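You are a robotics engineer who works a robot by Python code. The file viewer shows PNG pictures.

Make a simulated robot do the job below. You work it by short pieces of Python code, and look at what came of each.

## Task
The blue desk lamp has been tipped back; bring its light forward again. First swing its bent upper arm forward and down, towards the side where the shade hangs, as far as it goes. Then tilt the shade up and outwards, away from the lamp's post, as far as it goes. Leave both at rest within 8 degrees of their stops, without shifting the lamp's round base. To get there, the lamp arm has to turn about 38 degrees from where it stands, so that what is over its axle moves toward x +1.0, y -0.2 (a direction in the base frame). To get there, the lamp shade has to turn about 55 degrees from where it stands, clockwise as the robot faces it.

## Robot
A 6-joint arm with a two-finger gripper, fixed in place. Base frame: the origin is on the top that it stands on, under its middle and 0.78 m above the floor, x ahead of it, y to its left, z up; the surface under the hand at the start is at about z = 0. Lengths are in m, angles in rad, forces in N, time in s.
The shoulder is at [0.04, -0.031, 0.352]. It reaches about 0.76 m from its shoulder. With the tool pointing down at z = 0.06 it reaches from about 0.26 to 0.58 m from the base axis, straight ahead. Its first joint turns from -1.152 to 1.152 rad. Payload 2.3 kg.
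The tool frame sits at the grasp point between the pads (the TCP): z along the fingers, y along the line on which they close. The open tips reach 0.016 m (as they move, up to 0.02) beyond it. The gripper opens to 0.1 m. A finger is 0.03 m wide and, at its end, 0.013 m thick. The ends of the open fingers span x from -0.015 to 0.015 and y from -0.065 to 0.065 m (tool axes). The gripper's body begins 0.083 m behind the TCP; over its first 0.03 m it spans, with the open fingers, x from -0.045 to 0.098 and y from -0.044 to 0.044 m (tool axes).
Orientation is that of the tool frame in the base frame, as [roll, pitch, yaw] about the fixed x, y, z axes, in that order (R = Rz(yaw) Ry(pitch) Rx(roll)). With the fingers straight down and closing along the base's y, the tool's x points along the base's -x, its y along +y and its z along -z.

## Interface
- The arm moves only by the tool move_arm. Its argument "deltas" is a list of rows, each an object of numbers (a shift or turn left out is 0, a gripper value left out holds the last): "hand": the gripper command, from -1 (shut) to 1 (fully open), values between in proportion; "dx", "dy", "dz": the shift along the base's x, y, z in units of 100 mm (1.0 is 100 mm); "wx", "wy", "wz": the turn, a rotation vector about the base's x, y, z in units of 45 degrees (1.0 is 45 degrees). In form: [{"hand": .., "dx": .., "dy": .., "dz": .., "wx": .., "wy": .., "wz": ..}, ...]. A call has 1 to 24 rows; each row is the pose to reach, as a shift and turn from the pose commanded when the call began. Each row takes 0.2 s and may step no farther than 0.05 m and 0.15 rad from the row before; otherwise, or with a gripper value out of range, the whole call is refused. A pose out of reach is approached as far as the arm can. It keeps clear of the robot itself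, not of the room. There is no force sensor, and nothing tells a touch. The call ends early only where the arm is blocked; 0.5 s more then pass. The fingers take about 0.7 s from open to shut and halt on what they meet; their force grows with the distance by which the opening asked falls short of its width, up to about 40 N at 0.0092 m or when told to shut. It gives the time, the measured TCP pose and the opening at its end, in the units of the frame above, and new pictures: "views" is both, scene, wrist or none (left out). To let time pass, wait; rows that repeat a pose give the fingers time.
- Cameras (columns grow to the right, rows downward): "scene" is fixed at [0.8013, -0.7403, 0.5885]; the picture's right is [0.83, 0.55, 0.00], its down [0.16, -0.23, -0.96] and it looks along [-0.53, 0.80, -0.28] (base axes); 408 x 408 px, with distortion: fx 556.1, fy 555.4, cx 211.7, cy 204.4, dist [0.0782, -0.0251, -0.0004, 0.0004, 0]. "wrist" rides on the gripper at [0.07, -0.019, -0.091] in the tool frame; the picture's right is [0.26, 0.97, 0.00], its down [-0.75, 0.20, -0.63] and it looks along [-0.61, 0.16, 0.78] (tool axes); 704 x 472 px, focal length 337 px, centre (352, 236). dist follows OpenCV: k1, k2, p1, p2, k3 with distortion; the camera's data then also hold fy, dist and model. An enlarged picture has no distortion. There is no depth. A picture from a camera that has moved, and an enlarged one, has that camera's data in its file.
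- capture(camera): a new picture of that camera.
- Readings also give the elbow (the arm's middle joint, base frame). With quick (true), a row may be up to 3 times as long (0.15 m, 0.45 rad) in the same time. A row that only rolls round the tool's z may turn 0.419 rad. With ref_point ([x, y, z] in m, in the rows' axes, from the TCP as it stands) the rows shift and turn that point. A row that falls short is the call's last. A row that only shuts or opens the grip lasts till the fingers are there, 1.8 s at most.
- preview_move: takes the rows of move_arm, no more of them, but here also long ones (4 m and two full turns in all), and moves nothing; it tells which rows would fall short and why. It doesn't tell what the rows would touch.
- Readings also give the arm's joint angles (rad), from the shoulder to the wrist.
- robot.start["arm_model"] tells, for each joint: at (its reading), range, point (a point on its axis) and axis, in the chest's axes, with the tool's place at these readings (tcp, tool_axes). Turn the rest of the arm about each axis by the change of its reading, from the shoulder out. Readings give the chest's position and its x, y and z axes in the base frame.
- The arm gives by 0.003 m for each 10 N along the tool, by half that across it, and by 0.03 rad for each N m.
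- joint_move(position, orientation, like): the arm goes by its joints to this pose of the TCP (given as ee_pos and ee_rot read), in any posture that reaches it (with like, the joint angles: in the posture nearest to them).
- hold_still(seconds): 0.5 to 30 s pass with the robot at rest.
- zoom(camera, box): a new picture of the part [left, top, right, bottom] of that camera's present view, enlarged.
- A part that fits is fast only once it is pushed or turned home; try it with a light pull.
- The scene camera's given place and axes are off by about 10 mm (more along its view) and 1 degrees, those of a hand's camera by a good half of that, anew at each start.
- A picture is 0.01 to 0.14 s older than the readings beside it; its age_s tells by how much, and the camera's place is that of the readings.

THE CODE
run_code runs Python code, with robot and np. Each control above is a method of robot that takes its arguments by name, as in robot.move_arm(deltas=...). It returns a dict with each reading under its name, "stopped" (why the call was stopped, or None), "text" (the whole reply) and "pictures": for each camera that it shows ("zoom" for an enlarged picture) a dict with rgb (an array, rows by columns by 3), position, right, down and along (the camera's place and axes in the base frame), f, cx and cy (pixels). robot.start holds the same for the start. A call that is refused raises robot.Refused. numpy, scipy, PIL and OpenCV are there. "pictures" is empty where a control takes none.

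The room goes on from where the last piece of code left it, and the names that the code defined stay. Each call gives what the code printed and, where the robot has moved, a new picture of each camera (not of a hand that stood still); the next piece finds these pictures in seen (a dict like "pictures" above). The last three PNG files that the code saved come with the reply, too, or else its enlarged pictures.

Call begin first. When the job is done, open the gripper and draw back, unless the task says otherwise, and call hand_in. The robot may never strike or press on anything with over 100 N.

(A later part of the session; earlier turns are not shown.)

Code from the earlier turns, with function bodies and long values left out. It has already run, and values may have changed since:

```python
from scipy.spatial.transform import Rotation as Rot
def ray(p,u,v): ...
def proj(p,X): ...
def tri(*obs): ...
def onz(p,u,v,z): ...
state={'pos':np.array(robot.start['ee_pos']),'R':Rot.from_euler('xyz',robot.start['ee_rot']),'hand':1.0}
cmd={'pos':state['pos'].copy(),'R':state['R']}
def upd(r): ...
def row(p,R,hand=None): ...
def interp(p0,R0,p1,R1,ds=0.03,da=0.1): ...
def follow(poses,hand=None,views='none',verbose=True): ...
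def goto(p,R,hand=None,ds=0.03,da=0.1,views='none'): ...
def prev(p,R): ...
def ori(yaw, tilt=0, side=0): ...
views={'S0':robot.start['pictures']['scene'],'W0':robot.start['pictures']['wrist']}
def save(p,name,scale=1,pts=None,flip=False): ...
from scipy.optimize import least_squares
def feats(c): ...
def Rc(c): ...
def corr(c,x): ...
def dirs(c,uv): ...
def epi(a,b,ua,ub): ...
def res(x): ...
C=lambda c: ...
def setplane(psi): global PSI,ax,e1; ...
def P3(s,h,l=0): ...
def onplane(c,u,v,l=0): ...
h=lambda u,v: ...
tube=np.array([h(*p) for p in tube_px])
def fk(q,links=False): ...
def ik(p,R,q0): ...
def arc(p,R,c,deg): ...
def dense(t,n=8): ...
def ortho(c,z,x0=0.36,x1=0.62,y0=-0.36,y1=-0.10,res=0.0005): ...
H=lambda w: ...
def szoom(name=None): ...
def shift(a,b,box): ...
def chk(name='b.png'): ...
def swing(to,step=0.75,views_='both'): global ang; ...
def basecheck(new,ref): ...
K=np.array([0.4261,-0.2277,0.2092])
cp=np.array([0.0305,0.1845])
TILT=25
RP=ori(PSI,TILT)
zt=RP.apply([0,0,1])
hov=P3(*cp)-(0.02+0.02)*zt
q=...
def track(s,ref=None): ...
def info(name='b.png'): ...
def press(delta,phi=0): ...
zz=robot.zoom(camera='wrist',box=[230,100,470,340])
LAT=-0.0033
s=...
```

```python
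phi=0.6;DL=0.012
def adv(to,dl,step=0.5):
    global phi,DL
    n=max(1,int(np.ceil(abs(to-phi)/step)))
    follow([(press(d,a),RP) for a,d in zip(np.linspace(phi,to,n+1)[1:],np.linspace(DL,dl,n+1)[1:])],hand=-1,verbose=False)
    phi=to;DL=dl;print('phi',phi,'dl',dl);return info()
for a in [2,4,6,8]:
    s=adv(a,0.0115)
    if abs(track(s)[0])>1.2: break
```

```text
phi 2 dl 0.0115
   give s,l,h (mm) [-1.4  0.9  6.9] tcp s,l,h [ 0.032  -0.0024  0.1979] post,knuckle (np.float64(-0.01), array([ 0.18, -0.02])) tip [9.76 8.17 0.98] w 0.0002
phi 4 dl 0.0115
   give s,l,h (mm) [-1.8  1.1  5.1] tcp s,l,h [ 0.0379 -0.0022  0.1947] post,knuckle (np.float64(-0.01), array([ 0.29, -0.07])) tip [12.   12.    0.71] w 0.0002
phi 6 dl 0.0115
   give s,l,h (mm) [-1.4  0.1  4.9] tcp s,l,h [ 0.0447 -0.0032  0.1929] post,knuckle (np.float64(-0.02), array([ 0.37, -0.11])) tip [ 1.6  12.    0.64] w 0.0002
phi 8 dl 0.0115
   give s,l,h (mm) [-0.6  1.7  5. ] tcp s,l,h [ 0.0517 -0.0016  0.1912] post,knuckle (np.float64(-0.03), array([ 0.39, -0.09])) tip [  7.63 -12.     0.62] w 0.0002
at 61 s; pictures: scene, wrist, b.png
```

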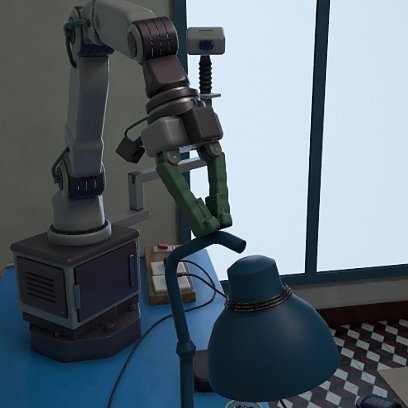

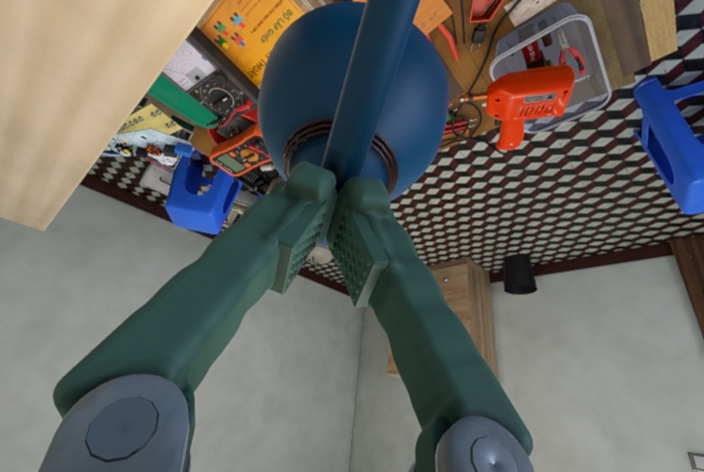

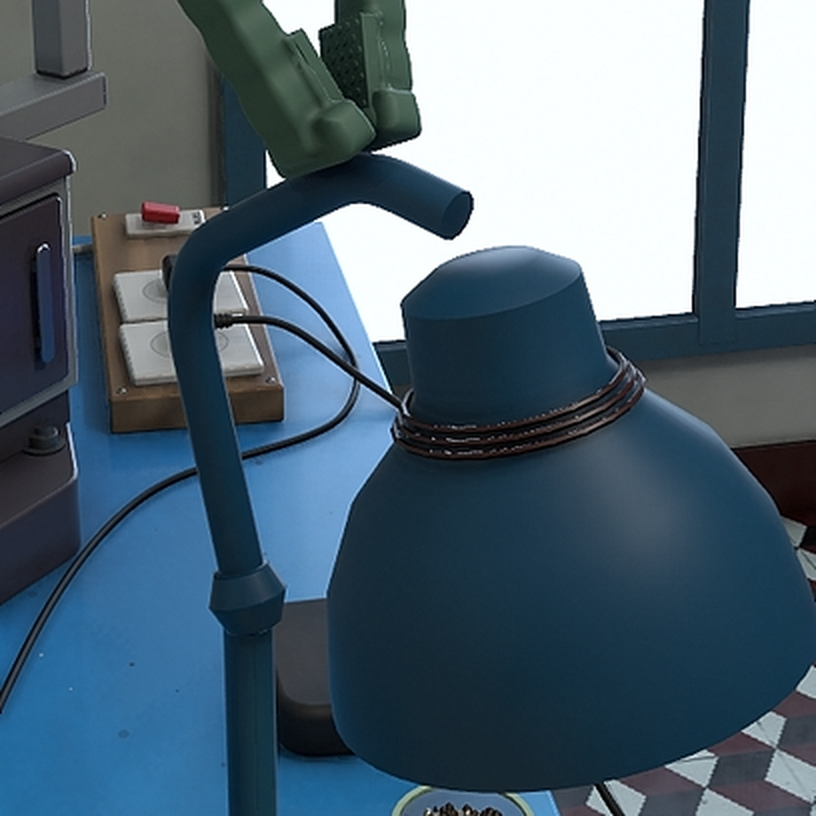

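```python
def sang(u,v):
    c=views['rest1'];off=np.array([5.5,1.0])
    a=onplane(c,*(np.array([u,v])/2+off),l=-0.003);b=onplane(c,*(np.array([393,151])/2+off),l=-0.003)
    return round(np.degrees(np.arctan2(*a)-np.arctan2(*b)),1),round(np.linalg.norm(a),4),round(np.linalg.norm(b),4)
print(sang(460,215))
LAT=-0.003
for a,d in [(11,0.011),(14,0.0105),(17,0.010),(20,0.009),(23,0.008)]:
    s=adv(a,d)
    if abs(track(s)[0])>1.2: break
```

```text
(np.float64(8.9), np.float64(0.1936), np.float64(0.193))
phi 11 dl 0.011
   give s,l,h (mm) [-1.4  0.9  5.3] tcp s,l,h [ 0.0599 -0.0021  0.1887] post,knuckle (np.float64(-0.03), array([ 0.4 , -0.03])) tip [12.   -6.04  0.49] w 0.0002
phi 14 dl 0.0105
   give s,l,h (mm) [-3.1  1.3  4.6] tcp s,l,h [ 0.0671 -0.0017  0.1849] post,knuckle (np.float64(-0.04), array([0.46, 0.01])) tip [ 12.   -12.     0.36] w 0.0002
phi 17 dl 0.01
   give s,l,h (mm) [-0.5  0.7  4.6] tcp s,l,h [ 0.0784 -0.0023  0.1812] post,knuckle (np.float64(-0.07), array([0.49, 0.06])) tip [ 12.   -12.     0.35] w 0.0002
phi 20 dl 0.009
   give s,l,h (mm) [-0.9  1.2  4. ] tcp s,l,h [ 0.0862 -0.0018  0.1769] post,knuckle (np.float64(-0.07), array([0.64, 0.44])) tip [ -8.61 -12.     0.48] w 0.0002
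phi 23 dl 0.008
   give s,l,h (mm) [-1.3  1.2  3. ] tcp s,l,h [ 0.0938 -0.0018  0.1718] post,knuckle (np.float64(-0.08), array([0.8 , 0.43])) tip [ 1.42 -2.83  0.49] w 0.0002
at 69 s; pictures: scene, wrist, b.png
```

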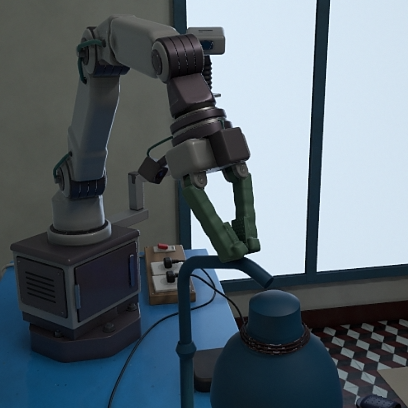

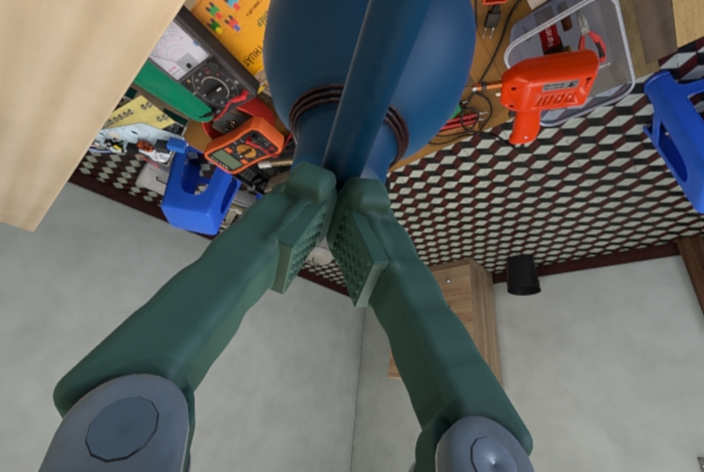

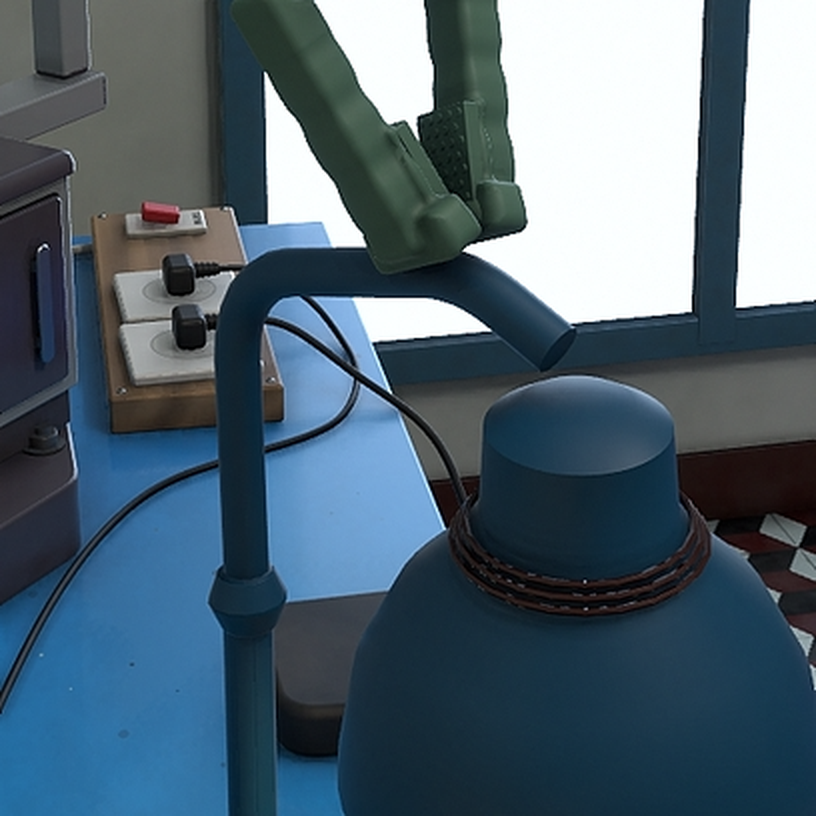

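```python
print(sang(559,348))
for a,d in [(26,0.0072),(29,0.0064),(32,0.0056)]:
    s=adv(a,d)
    if abs(track(s)[0])>1.2: break
```

```text
(np.float64(23.1), np.float64(0.1941), np.float64(0.193))
phi 26 dl 0.0072
   give s,l,h (mm) [-1.1  3.2  3.9] tcp s,l,h [0.1018 0.0002 0.168 ] post,knuckle (np.float64(-0.1), array([0.97, 0.54])) tip [11.08  8.68  0.47] w 0.0002
phi 29 dl 0.0064
   give s,l,h (mm) [-0.   1.5  3.4] tcp s,l,h [ 0.1104 -0.0015  0.1623] post,knuckle (np.float64(-0.1), array([1.04, 0.71])) tip [-4.84 -8.97  0.48] w 0.0002
phi 32 dl 0.0056
   give s,l,h (mm) [-0.4  2.4  4.7] tcp s,l,h [ 0.1171 -0.0006  0.1581] post,knuckle (np.float64(-0.11), array([1.07, 1.03])) tip [4.15 3.07 0.48] w 0.0002
at 73 s; pictures: scene, wrist, b.png
```

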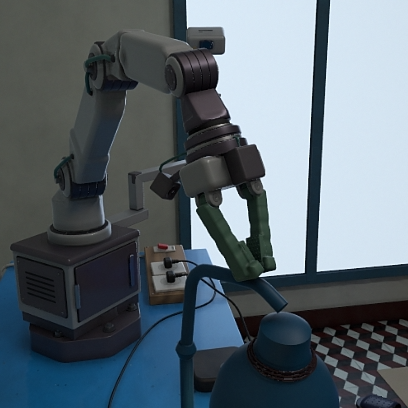

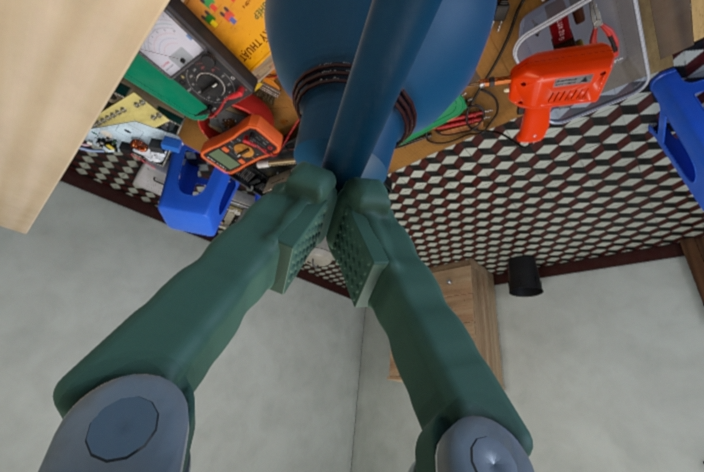

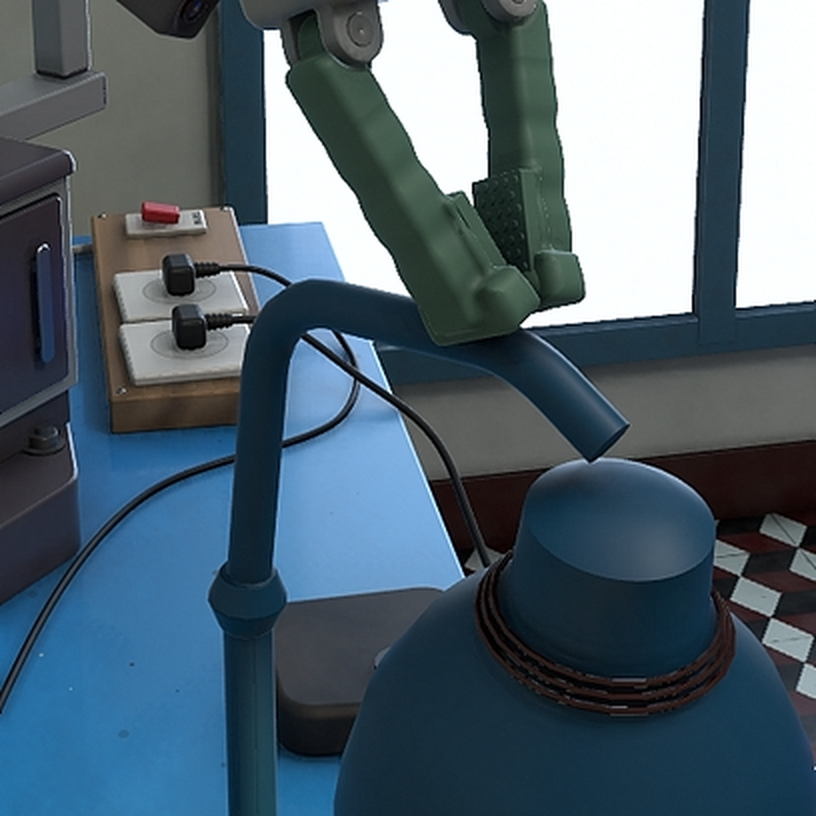

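```python
tipuv=np.array([609,443.]);print(sang(*tipuv))
LAT=-0.001
sp=s;last=sang(*tipuv)[0]
for a in [33.5,35,36.5,38,39,40]:
    s=adv(a,0.0056-(a-32)*0.00015)
    u,v=(tipuv/2).astype(int);sh=shift(sp,s,(u-22,v-22,u+12,v+9));tipuv=tipuv+2*sh[:2];sp=s
    an=sang(*tipuv)[0];print('   -> arm angle',an,sh)
    if abs(track(s)[0])>1.0 or an-last<0.3: break
    last=an
```

```text
(np.float64(31.7), np.float64(0.1938), np.float64(0.193))
phi 33.5 dl 0.005375
   give s,l,h (mm) [-1.  -0.7  4.4] tcp s,l,h [ 0.1201 -0.0017  0.1547] post,knuckle (np.float64(-0.09), array([1.12, 1.16])) tip [9.29 9.15 0.48] w 0.0002
   -> arm angle 30.7 [-7.09 -3.9   0.73]
at 74 s; pictures: scene, wrist, b.png
```

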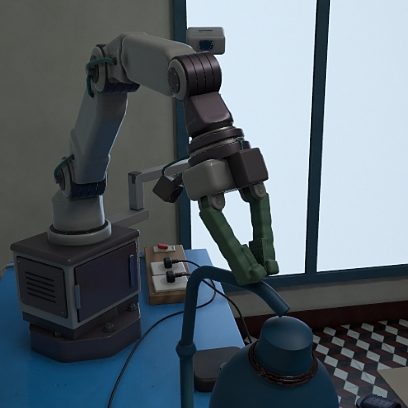

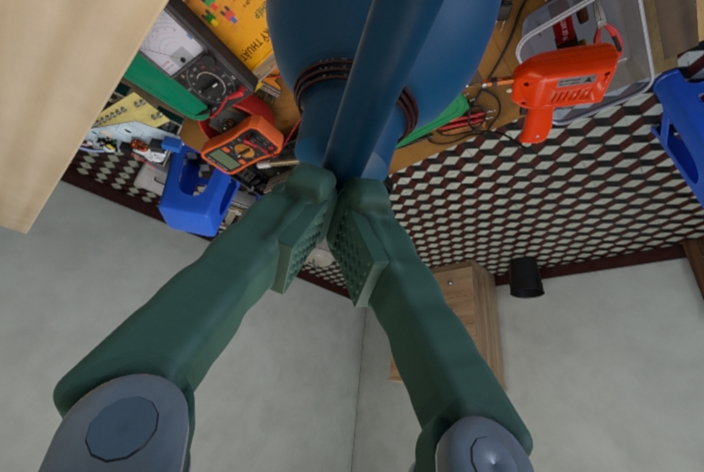

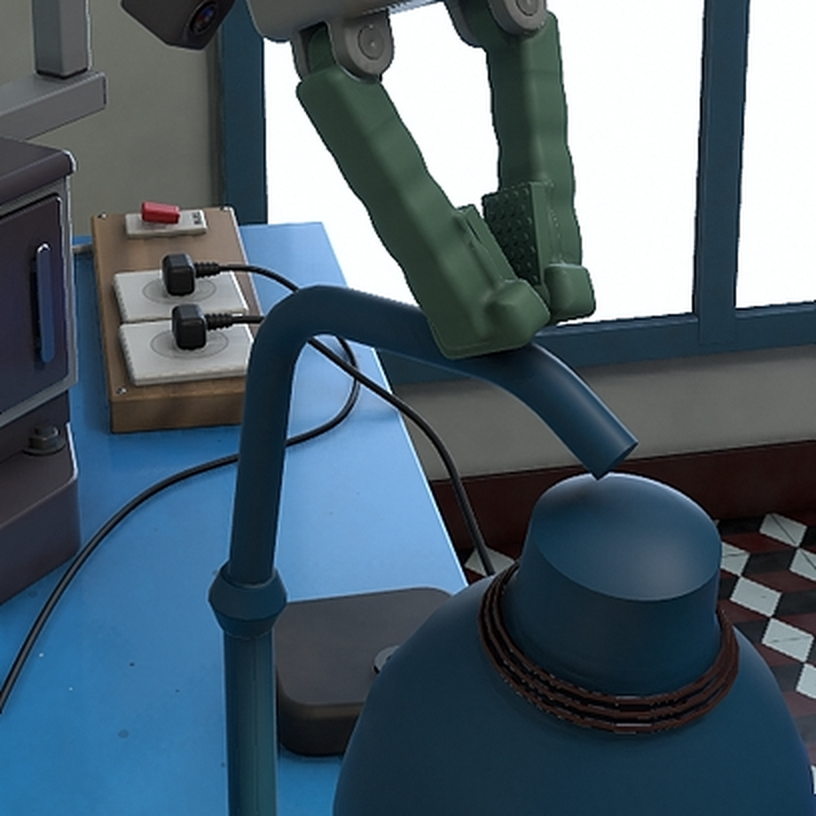

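```python
tipuv=np.array([618,461.]);print(sang(*tipuv));ring=np.array([615,712.]);sp=s
for a in [35,36.5,38,39,40]:
    s=adv(a,0.0056-(a-32)*0.00015)
    u,v=(ring/2).astype(int);sh=shift(sp,s,(u-40,v-22,u+40,v+20));ring=ring+2*sh[:2];sp=s
    print('   -> ring moved',sh)
    if abs(track(s)[0])>1.0 or sh[1]<2: break
```

```text
(np.float64(33.3), np.float64(0.1941), np.float64(0.193))
phi 35 dl 0.00515
   give s,l,h (mm) [-1.3  0.   3.4] tcp s,l,h [ 0.1233 -0.001   0.1505] post,knuckle (np.float64(-0.09), array([1.13, 1.35])) tip [12.   12.    0.45] w 0.0002
   -> ring moved [2.31 9.42 0.71]
phi 36.5 dl 0.004925
   give s,l,h (mm) [-0.5  0.1  4.6] tcp s,l,h [ 0.1274 -0.0009  0.1484] post,knuckle (np.float64(-0.1), array([1.22, 1.8 ])) tip [6.25 1.61 0.45] w 0.0002
   -> ring moved [1.72 8.03 0.77]
phi 38 dl 0.0047
   give s,l,h (mm) [-3. -0.  6.] tcp s,l,h [ 0.1281 -0.001   0.1465] post,knuckle (np.float64(-0.08), array([1.27, 2.02])) tip [8.38 3.77 0.45] w 0.0002
   -> ring moved [1.44 3.86 0.79]
phi 39 dl 0.00455
   give s,l,h (mm) [-0.7 -0.3  8. ] tcp s,l,h [ 0.1326 -0.0013  0.1462] post,knuckle (np.float64(0.41), array([2.11, 1.97])) tip [10.43  4.53  0.45] w 0.0002
   -> ring moved [1.81 1.4  0.65]
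at 78 s; pictures: scene, wrist, b.png
```

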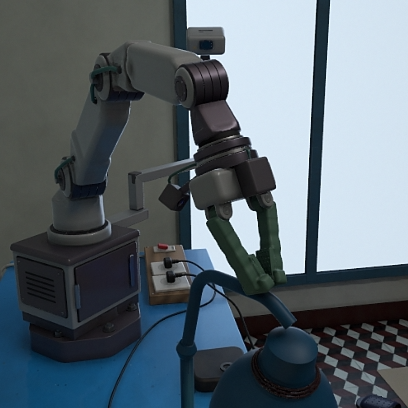

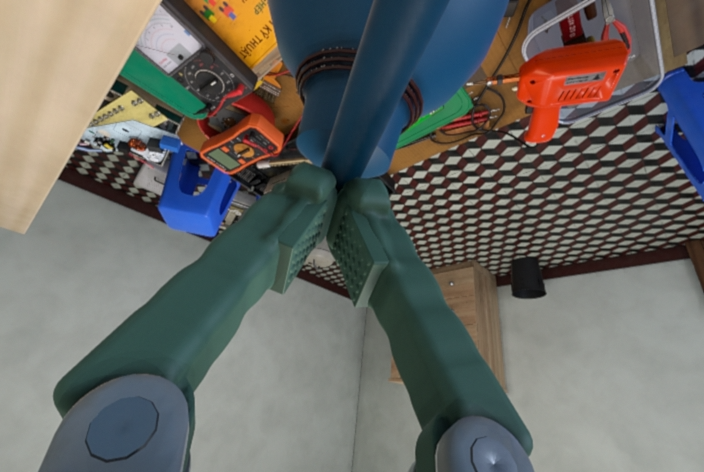

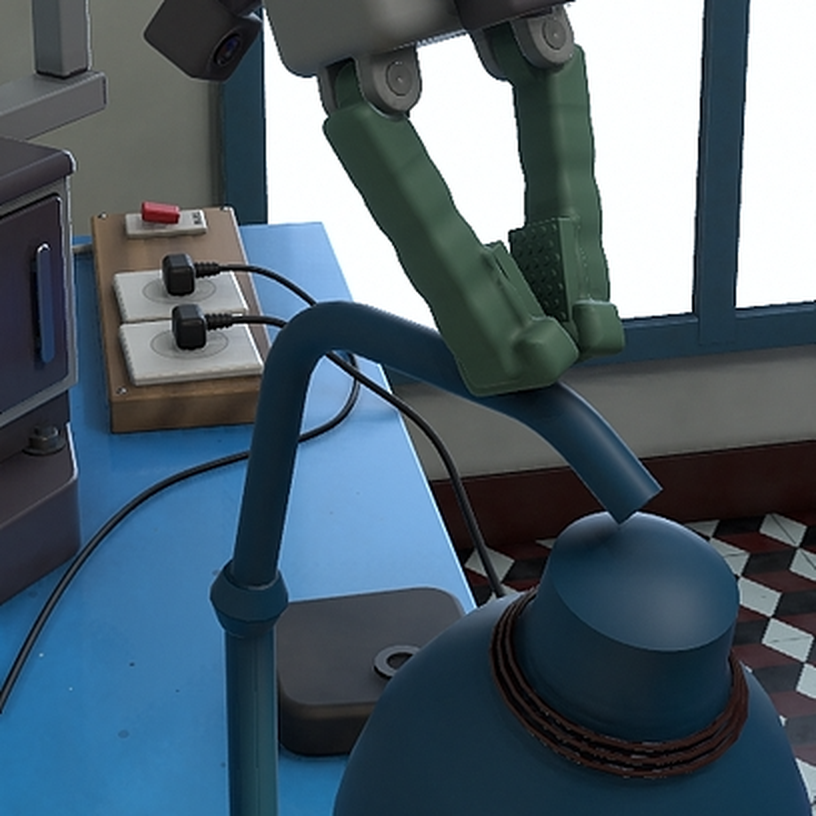

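```python
print(sang(641,506))
s=adv(37,0.0035)
goto(cmd['pos']-0.012*zt-0.002*e1,RP,ds=0.003)
s=info();views['rest2']=s
goto(cmd['pos']+np.array([-0.04,0.01,0.05]),RP,ds=0.015)
goto([0.46,-0.10,0.44],ori(-60,20),hand=1)
r=goto([0.52,-0.02,0.27],ori(-98,35),views='both')
views['W4']=r['pictures']['wrist']
zz=robot.zoom(camera='wrist',box=[230,130,500,400])['pictures']['zoom'];views['W4z']=zz;save(zz,'a.png',2)
```

```text
(np.float64(37.2), np.float64(0.1955), np.float64(0.193))
phi 37 dl 0.0035
   give s,l,h (mm) [-0.8 -0.5  2.5] tcp s,l,h [ 0.1276 -0.0015  0.1464] post,knuckle (np.float64(-0.2), array([1.24, 2.62])) tip [7.28 2.99 0.45] w 0.0002
t 79.8 pos [ 0.5438 -0.2555  0.3636] err [-0.0003  0.0005 -0.0004] rerr [-0.0011  0.0016  0.0026] w 0.0002 q [0.476, 0.735, 0.0, 0.932, 0.119, 1.054, -0.288]
   give s,l,h (mm) [-0.4  0.4 -0.4] tcp s,l,h [ 0.1209 -0.0006  0.1544] post,knuckle (np.float64(-0.21), array([1.26, 2.64])) tip [10.27  8.27  0.48] w 0.0002
t 81.1 pos [ 0.5013 -0.2482  0.4139] err [-0.0028 -0.0022 -0.0001] rerr [-0.0011  0.0016  0.0026] w 0.0002 q [0.501, 0.555, 0.0, 1.056, 0.127, 1.114, -0.307]
t 83.3 pos [ 0.4593 -0.0977  0.442 ] err [-0.0007  0.0023  0.002 ] rerr [-0.0001 -0.0018 -0.0038] w 0.1001 q [0.08, 0.367, 0.0, 1.222, -0.291, 1.358, 1.004]
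t 85.4 pos [ 0.5188 -0.0185  0.273 ] err [-0.0012  0.0015  0.003 ] rerr [ 0.0006 -0.0022  0.0003] w 0.1001 q [-0.188, 0.958, 0.0, 0.946, -0.576, 1.478, 2.026]
at 85 s; pictures: scene, wrist, b.png, a.png
```

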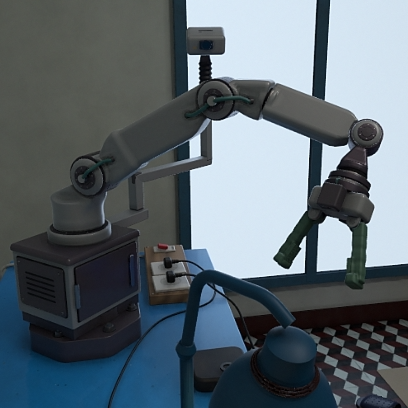

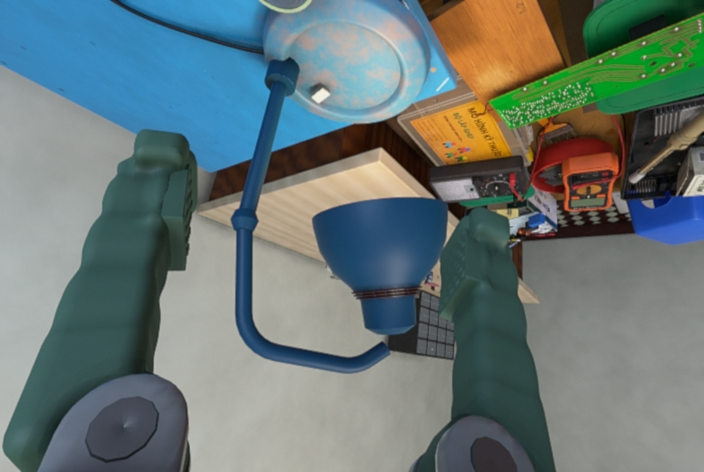

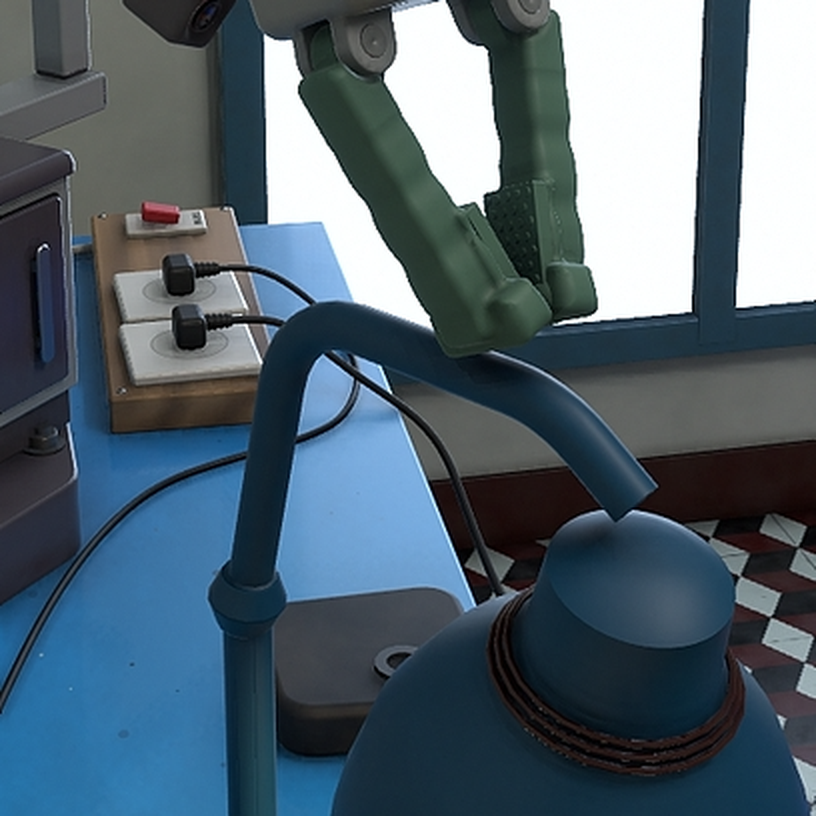

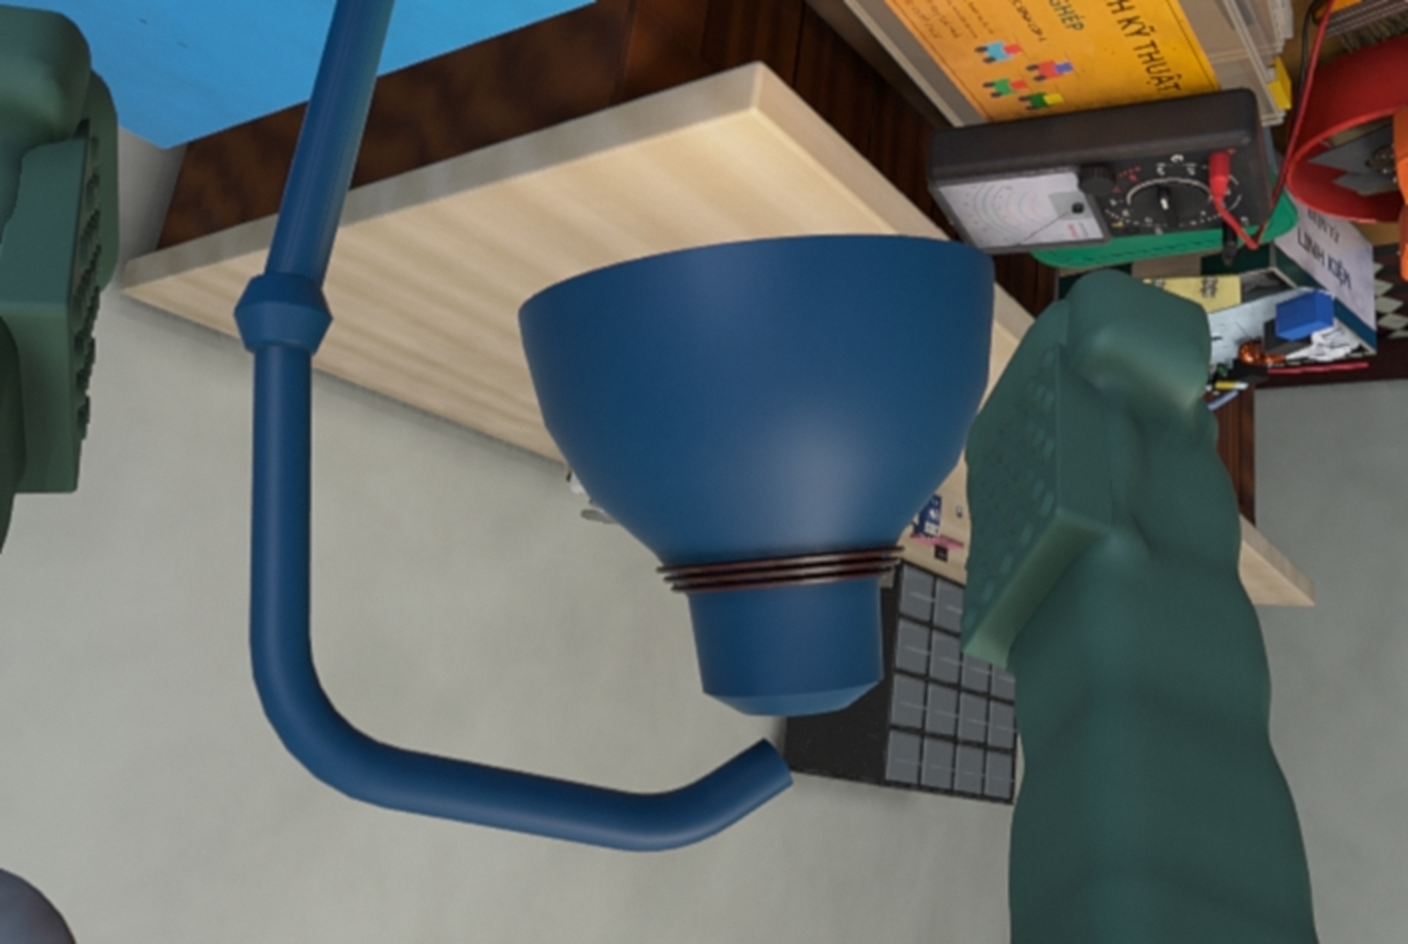

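```python
setplane(-12.3)
c=C(views['W4z']);h=lambda u,v,l=0:onplane(c,(u+.5)/2-.5,(v+.5)/2-.5,l)
print('knuckle',h(283,316),'post',h(364,0),h(300,265),'tip',h(779,761))
a0=np.degrees(np.arctan2(*(tube[3]-tube[1])));a1=np.degrees(np.arctan2(*(h(280,640)-h(283,360))))
b0=np.degrees(np.arctan2(*(tube[7]-tube[5])));b1=np.degrees(np.arctan2(*(h(630,822)-h(400,777))))
print('arm turned',a1-a0,b1-b0,np.degrees(np.arctan2(*h(779,761))-np.arctan2(*tube[-1])))
L4=[(745,714),(703,690),(689,597),(657,553),(585,490),(542,415),(518,312)]
R4=[(838,709),(882,680),(879,577),(900,540),(957,460),(987,378),(994,262)]
for l in [0.004]:
    L4p=np.array([h(*p,l) for p in L4]);R4p=np.array([h(*p,l) for p in R4])
    for a,b in zip(L4p,R4p): print(a,b,'mid',(a+b)/2,'dia %.4f'%np.linalg.norm(a-b),'ang %.1f'%np.degrees(np.arctan2(*(b-a)[::-1])))
r=goto([0.47,-0.06,0.33],ori(-65,22),views='wrist');views['W5']=r['pictures']['wrist']
r=goto([0.44,-0.12,0.40],ori(-35,8),views='wrist');views['W6']=r['pictures']['wrist']
r=goto([0.42,-0.225,0.42],ori(-12,8),views='wrist');views['W7']=r['pictures']['wrist']
save(views['W5'],'a.png',2);save(views['W7'],'b.png',2)
```

```text
knuckle [0.0006 0.    ] post [ 0.0005 -0.1059] [ 0.0016 -0.0161] tip [0.1665 0.0993]
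arm turned 37.63479017276627 37.79054389089892 38.10149100292091
[0.1527 0.0878] [0.1818 0.0821] mid [0.1672 0.085 ] dia 0.0297 ang -11.1
[0.139  0.0831] [0.1953 0.0716] mid [0.1671 0.0773] dia 0.0575 ang -11.6
[0.1309 0.0576] [0.1912 0.0409] mid [0.1611 0.0493] dia 0.0626 ang -15.5
[0.1193 0.0467] [0.1973 0.0281] mid [0.1583 0.0374] dia 0.0802 ang -13.4
[0.0948 0.0326] [ 0.2152 -0.0017] mid [0.155  0.0155] dia 0.1251 ang -15.9
[0.0784 0.0132] [ 0.2241 -0.032 ] mid [ 0.1512 -0.0094] dia 0.1526 ang -17.2
[ 0.0656 -0.0162] [ 0.2239 -0.0744] mid [ 0.1448 -0.0453] dia 0.1686 ang -20.2
t 87.3 pos [ 0.47   -0.0597  0.3305] err [0.     0.0003 0.0005] rerr [ 0.0019 -0.0018  0.0008] w 0.1001 q [-0.03, 0.457, 0.0, 1.55, -0.415, 1.016, 1.365]
t 88.9 pos [ 0.4381 -0.1206  0.4021] err [-0.0019 -0.0006  0.0021] rerr [ 0.0069 -0.0016  0.0052] w 0.1001 q [0.248, 0.374, 0.0, 1.33, -0.044, 1.309, 0.368]
t 90.5 pos [ 0.4176 -0.2239  0.4191] err [-0.0024  0.0011 -0.0009] rerr [0.0017 0.0003 0.0021] w 0.1001 q [0.511, 0.45, 0.0, 1.133, 0.044, 1.426, -0.307]
at 90 s; pictures: scene, wrist, a.png, b.png
```

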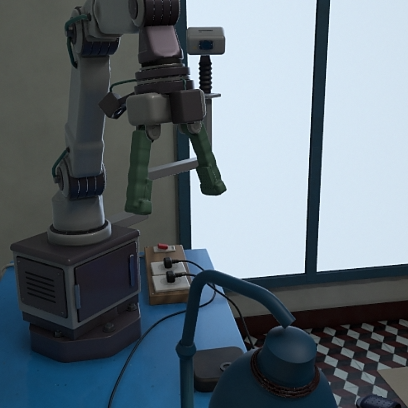

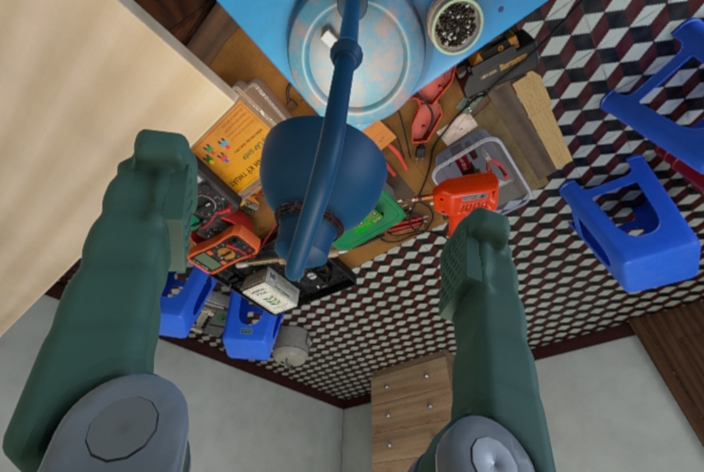

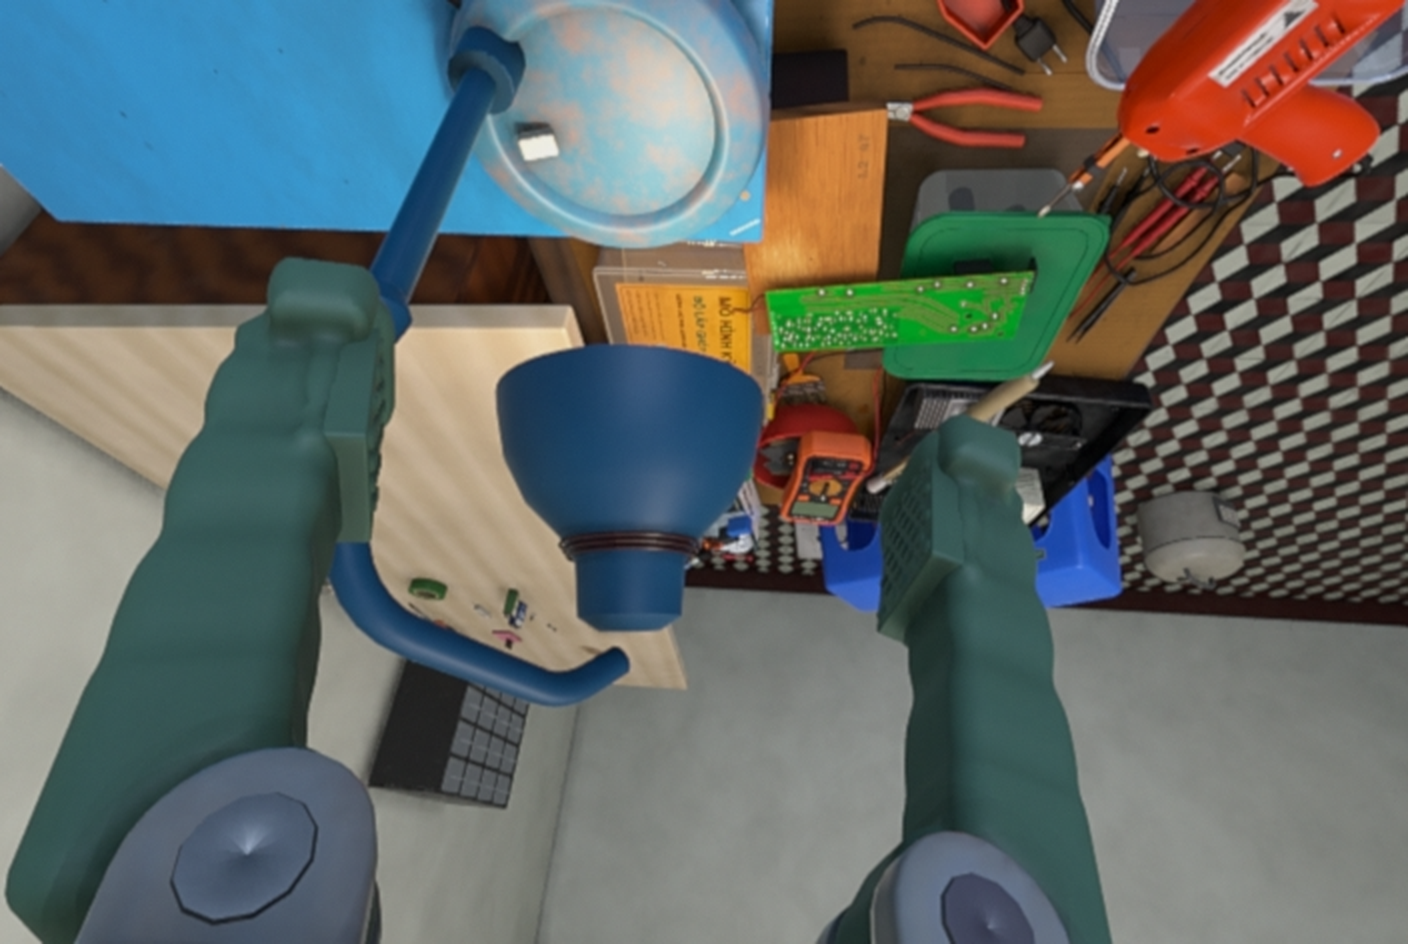

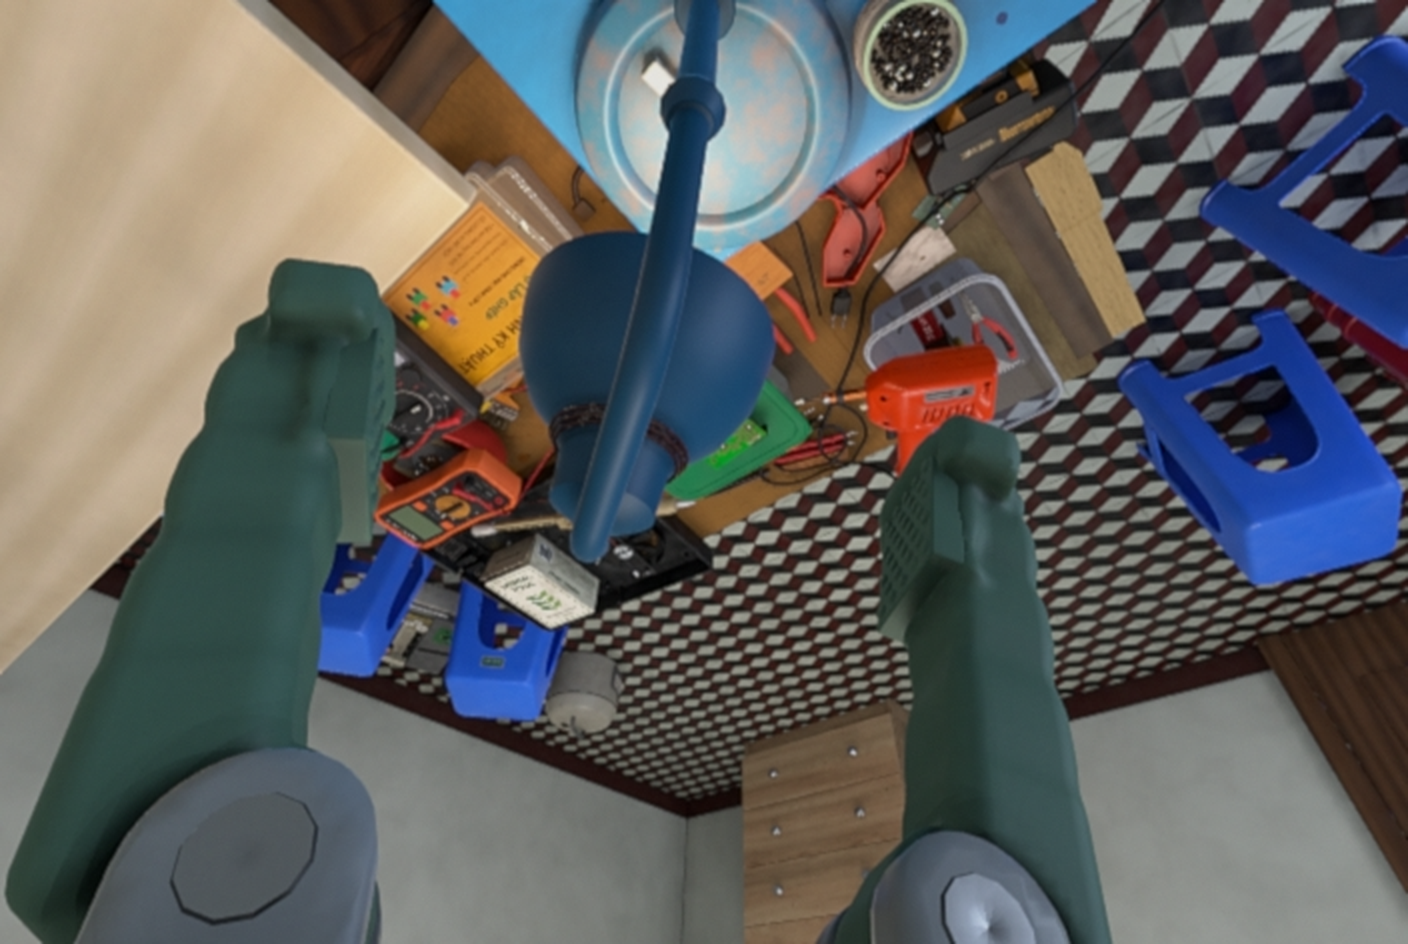

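```python
def px2(c,pts): return [(c,(u+.5)/2-.5,(v+.5)/2-.5) for u,v in pts]
c4,c5,c7=C(views['W4z']),C(views['W5']),C(views['W7'])
dome=px2(c4,[(620,521),(585,490),(562,450),(542,415),(529,365),(518,314),(540,292),(640,260),(760,240),(860,235),(960,242),(993,262),(991,320),(987,378),(972,420),(957,460),(928,500)])\
 +px2(c5,[(540,510),(519,487),(503,445),(497,390),(520,363),(620,345),(720,359),(761,390),(757,440),(742,483),(720,510)])\
 +px2(c7,[(530,385),(520,330),(528,275),(560,245),(610,232),(720,260),(762,300),(773,345),(757,400),(720,445)])
neck=px2(c4,[(703,688),(696,643),(690,602),(882,678),(881,630),(879,585)])+px2(c5,[(579,610),(576,565),(682,610),(685,565)])+px2(c7,[(551,490),(557,450),(657,510),(672,480)])
topp=px2(c4,[(790,716),(760,715),(820,712)])+px2(c5,[(630,631)])
def frame(x):
    T=P3(x[0],x[2],x[1]);a=Rot.from_rotvec(-ax*x[3]).apply(Rot.from_rotvec(e1*x[4]).apply([0,0,-1.]));return T,a
def sd_poly(d,r,prof):
    out=[]
    for (d0,r0),(d1,r1) in zip(prof[:-1],prof[1:]):
        n=np.array([-(r1-r0),d1-d0]);n=n/np.linalg.norm(n);out.append((d-d0)*n[0]+(r-r0)*n[1])
    return np.max(out,0)
ts=np.linspace(0.08,0.6,1000)
def silres(obs,T,a,prof):
    o=[]
    for c,u,v in obs:
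        p,dv=ray(c,u,v);X=p+ts[:,None]*dv-T;d=X@a;r=np.linalg.norm(X-d[:,None]*a,axis=1)
        o.append(sd_poly(d,r,prof).min())
    return np.array(o)
def profs(y):
    D=[(0.0495,0),(0.0495,0.0384),(y[0],y[1]),(y[2],y[3]),(y[4],y[5]),(y[4],0)]
    N=[(0,0),(0,0.015),(0.0075,y[6]),(0.036,y[7]),(0.05,y[7]),(0.05,0)]
    return D,N
y0=np.array([0.068,0.0576,0.093,0.071,0.133,0.078,0.027,0.0295])
def f(z):
    T,a=frame(z[:5]);D,N=profs(z[5:])
    return np.r_[silres(dome,T,a,D),silres(neck+topp,T,a,N),(z[5:]-y0)*0.2]*1e3
sf=least_squares(f,np.r_[0.167,0.004,0.085,np.radians(-13.5),0,y0],x_scale=0.001,diff_step=None)
print(sf.x,np.degrees(sf.x[3:5]),np.sqrt(np.mean(sf.fun**2)))
SH=sf.x.copy()
def side(a,b,roll=0):
    zdir=(-ax*np.cos(np.radians(a))+e1*np.sin(np.radians(a)))*np.cos(np.radians(b))-np.array([0,0,np.sin(np.radians(b))])
    x=e1*np.cos(np.radians(a))+ax*np.sin(np.radians(a))
    return Rot.from_matrix(np.stack([x,np.cross(zdir,x),zdir],1))*Rot.from_euler('z',roll,degrees=True)
for a,b in [(35,10),(35,25),(45,15)]:
    q=[-0.1,0.8,0,1.3,-1.2,1.0,2.7]
    for sh_ in [(0.045,-0.012,0.09),(0.045,-0.012,0.01),(0.11,-0.04,0.01),(0.19,-0.055,0.01)]:
        q,e=ik(P3(*sh_),side(a,b),q);print(a,b,sh_,q,round(e,4))
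```

```text
[ 0.1695  0.001   0.0838 -0.2667  0.0659  0.0706  0.0565  0.0924  0.068
  0.1245  0.0733  0.0264  0.0294] [-15.2806   3.7764] 0.5892671590284541
35 10 (0.045, -0.012, 0.09) [-0.1044  1.7368  0.      0.0349 -1.2983  1.655   3.002 ] 0.131
35 10 (0.045, -0.012, 0.01) [ 0.0546  1.7394  0.      0.0349 -1.3042  1.551   3.002 ] 0.1404
35 10 (0.11, -0.04, 0.01) [ 0.0854  1.7623  0.      0.0349 -1.2881  1.3382  3.002 ] 0.1005
35 10 (0.19, -0.055, 0.01) [ 0.1307  1.7631  0.      0.0349 -1.2778  1.0833  3.002 ] 0.0609
35 25 (0.045, -0.012, 0.09) [ 0.0701  0.8896  0.      1.3393 -0.8668  0.9219  3.002 ] 0.1242
35 25 (0.045, -0.012, 0.01) [ 0.2547  0.825   0.      1.4678 -0.9344  0.7217  3.002 ] 0.1166
35 25 (0.11, -0.04, 0.01) [ 0.1072  1.7154  0.      0.0349 -1.1008  1.3359  3.002 ] 0.0846
35 25 (0.19, -0.055, 0.01) [ 0.1461  1.7307  0.      0.0349 -1.104   1.0839  3.002 ] 0.0305
45 15 (0.045, -0.012, 0.09) [ 0.0807  0.8113  0.      1.4847 -1.0033  0.7556  3.002 ] 0.1493
45 15 (0.045, -0.012, 0.01) [ 0.2806  0.7602  0.      1.5817 -1.0787  0.5545  3.002 ] 0.1433
45 15 (0.11, -0.04, 0.01) [ 0.1911  1.2047  0.      0.9418 -1.1036  0.8522  3.002 ] 0.1259
45 15 (0.19, -0.055, 0.01) [ 0.1497  1.769   0.      0.0349 -1.2474  0.9692  3.002 ] 0.059
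at 90 s; pictures: none, as the robot has not moved
```

```python
for roll,q7 in [(0,-2.5),(180,0.6)]:
  for a,b in [(35,10),(35,25),(45,15),(25,25)]:
    q=[-0.1,0.8,0,1.3,-1.2,1.0,q7]
    for sh_ in [(0.045,-0.012,0.09),(0.045,-0.012,0.01),(0.11,-0.04,0.01),(0.19,-0.055,0.01)]:
        q,e=ik(P3(*sh_),side(a,b,roll),q);print(roll,a,b,sh_,q,round(e,4))
```

```text
0 35 10 (0.045, -0.012, 0.09) [-0.108   1.0997  0.      1.7971 -1.8091  1.3321 -1.8123] 0.0
0 35 10 (0.045, -0.012, 0.01) [ 0.0864  1.0808  0.      1.8841 -2.0188  1.3166 -1.7324] 0.0
0 35 10 (0.11, -0.04, 0.01) [ 0.1046  1.251   0.      1.4978 -1.9756  1.2222 -1.9362] 0.0
0 35 10 (0.19, -0.055, 0.01) [ 0.1209  1.5022  0.      0.8637 -1.8288  1.0872 -2.3288] 0.0
0 35 25 (0.045, -0.012, 0.09) [-0.0695  0.9429  0.      1.8385 -1.7132  1.0494 -1.9661] 0.0
0 35 25 (0.045, -0.012, 0.01) [ 0.1233  0.9213  0.      1.9127 -1.9359  1.0014 -1.8883] 0.0
0 35 25 (0.11, -0.04, 0.01) [ 0.136   1.1094  0.      1.5393 -1.8276  0.9397 -2.1003] 0.0
0 35 25 (0.19, -0.055, 0.01) [ 0.1476  1.3694  0.      0.927  -1.5641  0.8876 -2.5419] 0.0
0 45 15 (0.045, -0.012, 0.09) [-0.0632  1.0087  0.      1.9765 -2.0356  1.2356 -1.7156] 0.0
0 45 15 (0.045, -0.012, 0.01) [ 0.1491  0.9975  0.      2.039  -2.2662  1.2405 -1.6544] 0.0
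0 45 15 (0.11, -0.04, 0.01) [ 0.159   1.1545  0.      1.6823 -2.2112  1.1149 -1.8226] 0.0
0 45 15 (0.19, -0.055, 0.01) [ 0.1678  1.3545  0.      1.1573 -2.052   0.937  -2.1419] 0.0
0 25 25 (0.045, -0.012, 0.09) [-0.0873  0.9981  0.      1.6664 -1.4749  1.1249 -2.0996] 0.0
0 25 25 (0.045, -0.012, 0.01) [ 0.0906  0.9681  0.      1.7573 -1.6676  1.0481 -2.0309] 0.0
0 25 25 (0.11, -0.04, 0.01) [ 0.1068  1.1759  0.      1.3483 -1.5634  1.031  -2.2638] 0.0
0 25 25 (0.19, -0.055, 0.01) [ 0.1218  1.5525  0.      0.4902 -1.299   1.0882 -2.8139] 0.0
180 35 10 (0.045, -0.012, 0.09) [-0.1079  1.0992  0.      1.7976 -1.8092  1.3321  1.3293] 0.0
180 35 10 (0.045, -0.012, 0.01) [ 0.0865  1.0804  0.      1.8846 -2.019   1.3166  1.4092] 0.0
180 35 10 (0.11, -0.04, 0.01) [ 0.1047  1.2505  0.      1.4984 -1.9758  1.2222  1.2055] 0.0
180 35 10 (0.19, -0.055, 0.01) [ 0.121   1.5016  0.      0.8647 -1.8291  1.0872  0.8131] 0.0
180 35 25 (0.045, -0.012, 0.09) [-0.0693  0.9425  0.      1.8388 -1.7133  1.0493  1.1754] 0.0
180 35 25 (0.045, -0.012, 0.01) [ 0.1235  0.9209  0.      1.9129 -1.936   1.0013  1.2532] 0.0
180 35 25 (0.11, -0.04, 0.01) [ 0.1362  1.109   0.      1.5397 -1.8277  0.9396  1.0413] 0.0
180 35 25 (0.19, -0.055, 0.01) [ 0.1477  1.3689  0.      0.9276 -1.5643  0.8875  0.5998] 0.0
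180 45 15 (0.045, -0.012, 0.09) [-0.063   1.0082  0.      1.9769 -2.0358  1.2355  1.426 ] 0.0
180 45 15 (0.045, -0.012, 0.01) [ 0.1493  0.997   0.      2.0393 -2.2664  1.2404  1.4871] 0.0
180 45 15 (0.11, -0.04, 0.01) [ 0.1592  1.1541  0.      1.6827 -2.2114  1.1148  1.319 ] 0.0
180 45 15 (0.19, -0.055, 0.01) [ 0.1679  1.3541  0.      1.1578 -2.0521  0.9369  0.9998] 0.0
180 25 25 (0.045, -0.012, 0.09) [-0.0871  0.9976  0.      1.6668 -1.4751  1.1248  1.042 ] 0.0
180 25 25 (0.045, -0.012, 0.01) [ 0.0908  0.9677  0.      1.7577 -1.6677  1.048   1.1106] 0.0
180 25 25 (0.11, -0.04, 0.01) [ 0.107   1.1755  0.      1.3488 -1.5635  1.0309  0.8779] 0.0
180 25 25 (0.19, -0.055, 0.01) [ 0.1219  1.5515  0.      0.492  -1.2995  1.0879  0.3285] 0.0
at 90 s; pictures: none, as the robot has not moved
```

```python
def shade_pts(x=None,n=48):
    x=SH if x is None else x
    T,a=frame(x[:5]);D,N=profs(x[5:]);u=np.cross(a,ax);u/=np.linalg.norm(u);v=np.cross(a,u)
    th=np.linspace(0,2*np.pi,n,endpoint=False)
    return np.vstack([T+d*a+r*(np.cos(th)[:,None]*u+np.sin(th)[:,None]*v) for d,r in N[1:4]+D[1:5]])
save(c4,'a.png',2,[(shade_pts(n=120),'yellow')])
def rot2(t,deg):
    c,s_=np.cos(np.radians(deg)),np.sin(np.radians(deg));return np.c_[t[:,0]*c+t[:,1]*s_,-t[:,0]*s_+t[:,1]*c]
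tube2=rot2(tube,37.9)
lampc=np.vstack([[P3(*t) for t in dense(tube2)],[P3(0,h) for h in np.linspace(-0.2,0,40)]])
def gripper_pts(p,R,closed=True):
    P=[]
    for zz_,yy in [(0.017,0.016),(0.0,0.024),(-0.03,0.037),(-0.06,0.05),(-0.083,0.055)]:
        for x in(-0.015,0,0.015):
            for y in(-yy,0,yy):P.append([x,y,zz_])
    for zz_ in (-0.083,-0.113,-0.15):
        for x in np.linspace(-0.048,0.098,8):
            for y in(-0.046,0,0.046):P.append([x,y,zz_])
    return p+R.apply(np.array(P))
from scipy.spatial import cKDTree
def clear(p,R):
    g=gripper_pts(p,R);return round(cKDTree(lampc).query(g)[0].min()-0.008,3),round(cKDTree(shade_pts()).query(g)[0].min(),3),round(g[:,2].min(),3)
RS=side(35,20)
stage=P3(0.0,0.04,0.13)
qa,e=ik(np.array([0.38,-0.05,0.42]),ori(10,0),state['q']);print(qa,e)
qb,e=ik(stage,RS,[-0.1,0.9,0,1.8,-1.7,1.1,-1.9]);print(qb,e)
path=[fk(qa+(qb-qa)*t) for t in np.linspace(0,1,25)]
for p,R in path[::3]:print(p,clear(p,R))
```

```text
[ 0.1309  0.2152  0.      1.4772  0.0001  1.4491 -0.3055] 1.7821393994860694e-11
[-0.2197  0.7917  0.      2.0075 -1.6145  1.1835 -1.9359] 1.501274095580645e-09
[ 0.38 -0.05  0.42] (np.float64(0.193), np.float64(0.262), np.float64(0.403))
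[ 0.3743 -0.075   0.3845] (np.float64(0.161), np.float64(0.229), np.float64(0.363))
[ 0.3711 -0.0983  0.3578] (np.float64(0.133), np.float64(0.203), np.float64(0.334))
[ 0.3729 -0.1181  0.3383] (np.float64(0.107), np.float64(0.182), np.float64(0.315))
[ 0.3811 -0.1322  0.3233] (np.float64(0.086), np.float64(0.165), np.float64(0.298))
[ 0.3956 -0.1386  0.3097] (np.float64(0.072), np.float64(0.142), np.float64(0.283))
[ 0.4147 -0.1359  0.2944] (np.float64(0.069), np.float64(0.12), np.float64(0.267))
[ 0.4354 -0.1231  0.2748] (np.float64(0.078), np.float64(0.106), np.float64(0.249))
[ 0.4538 -0.1007  0.2492] (np.float64(0.096), np.float64(0.105), np.float64(0.223))
at 90 s; pictures: a.png
```

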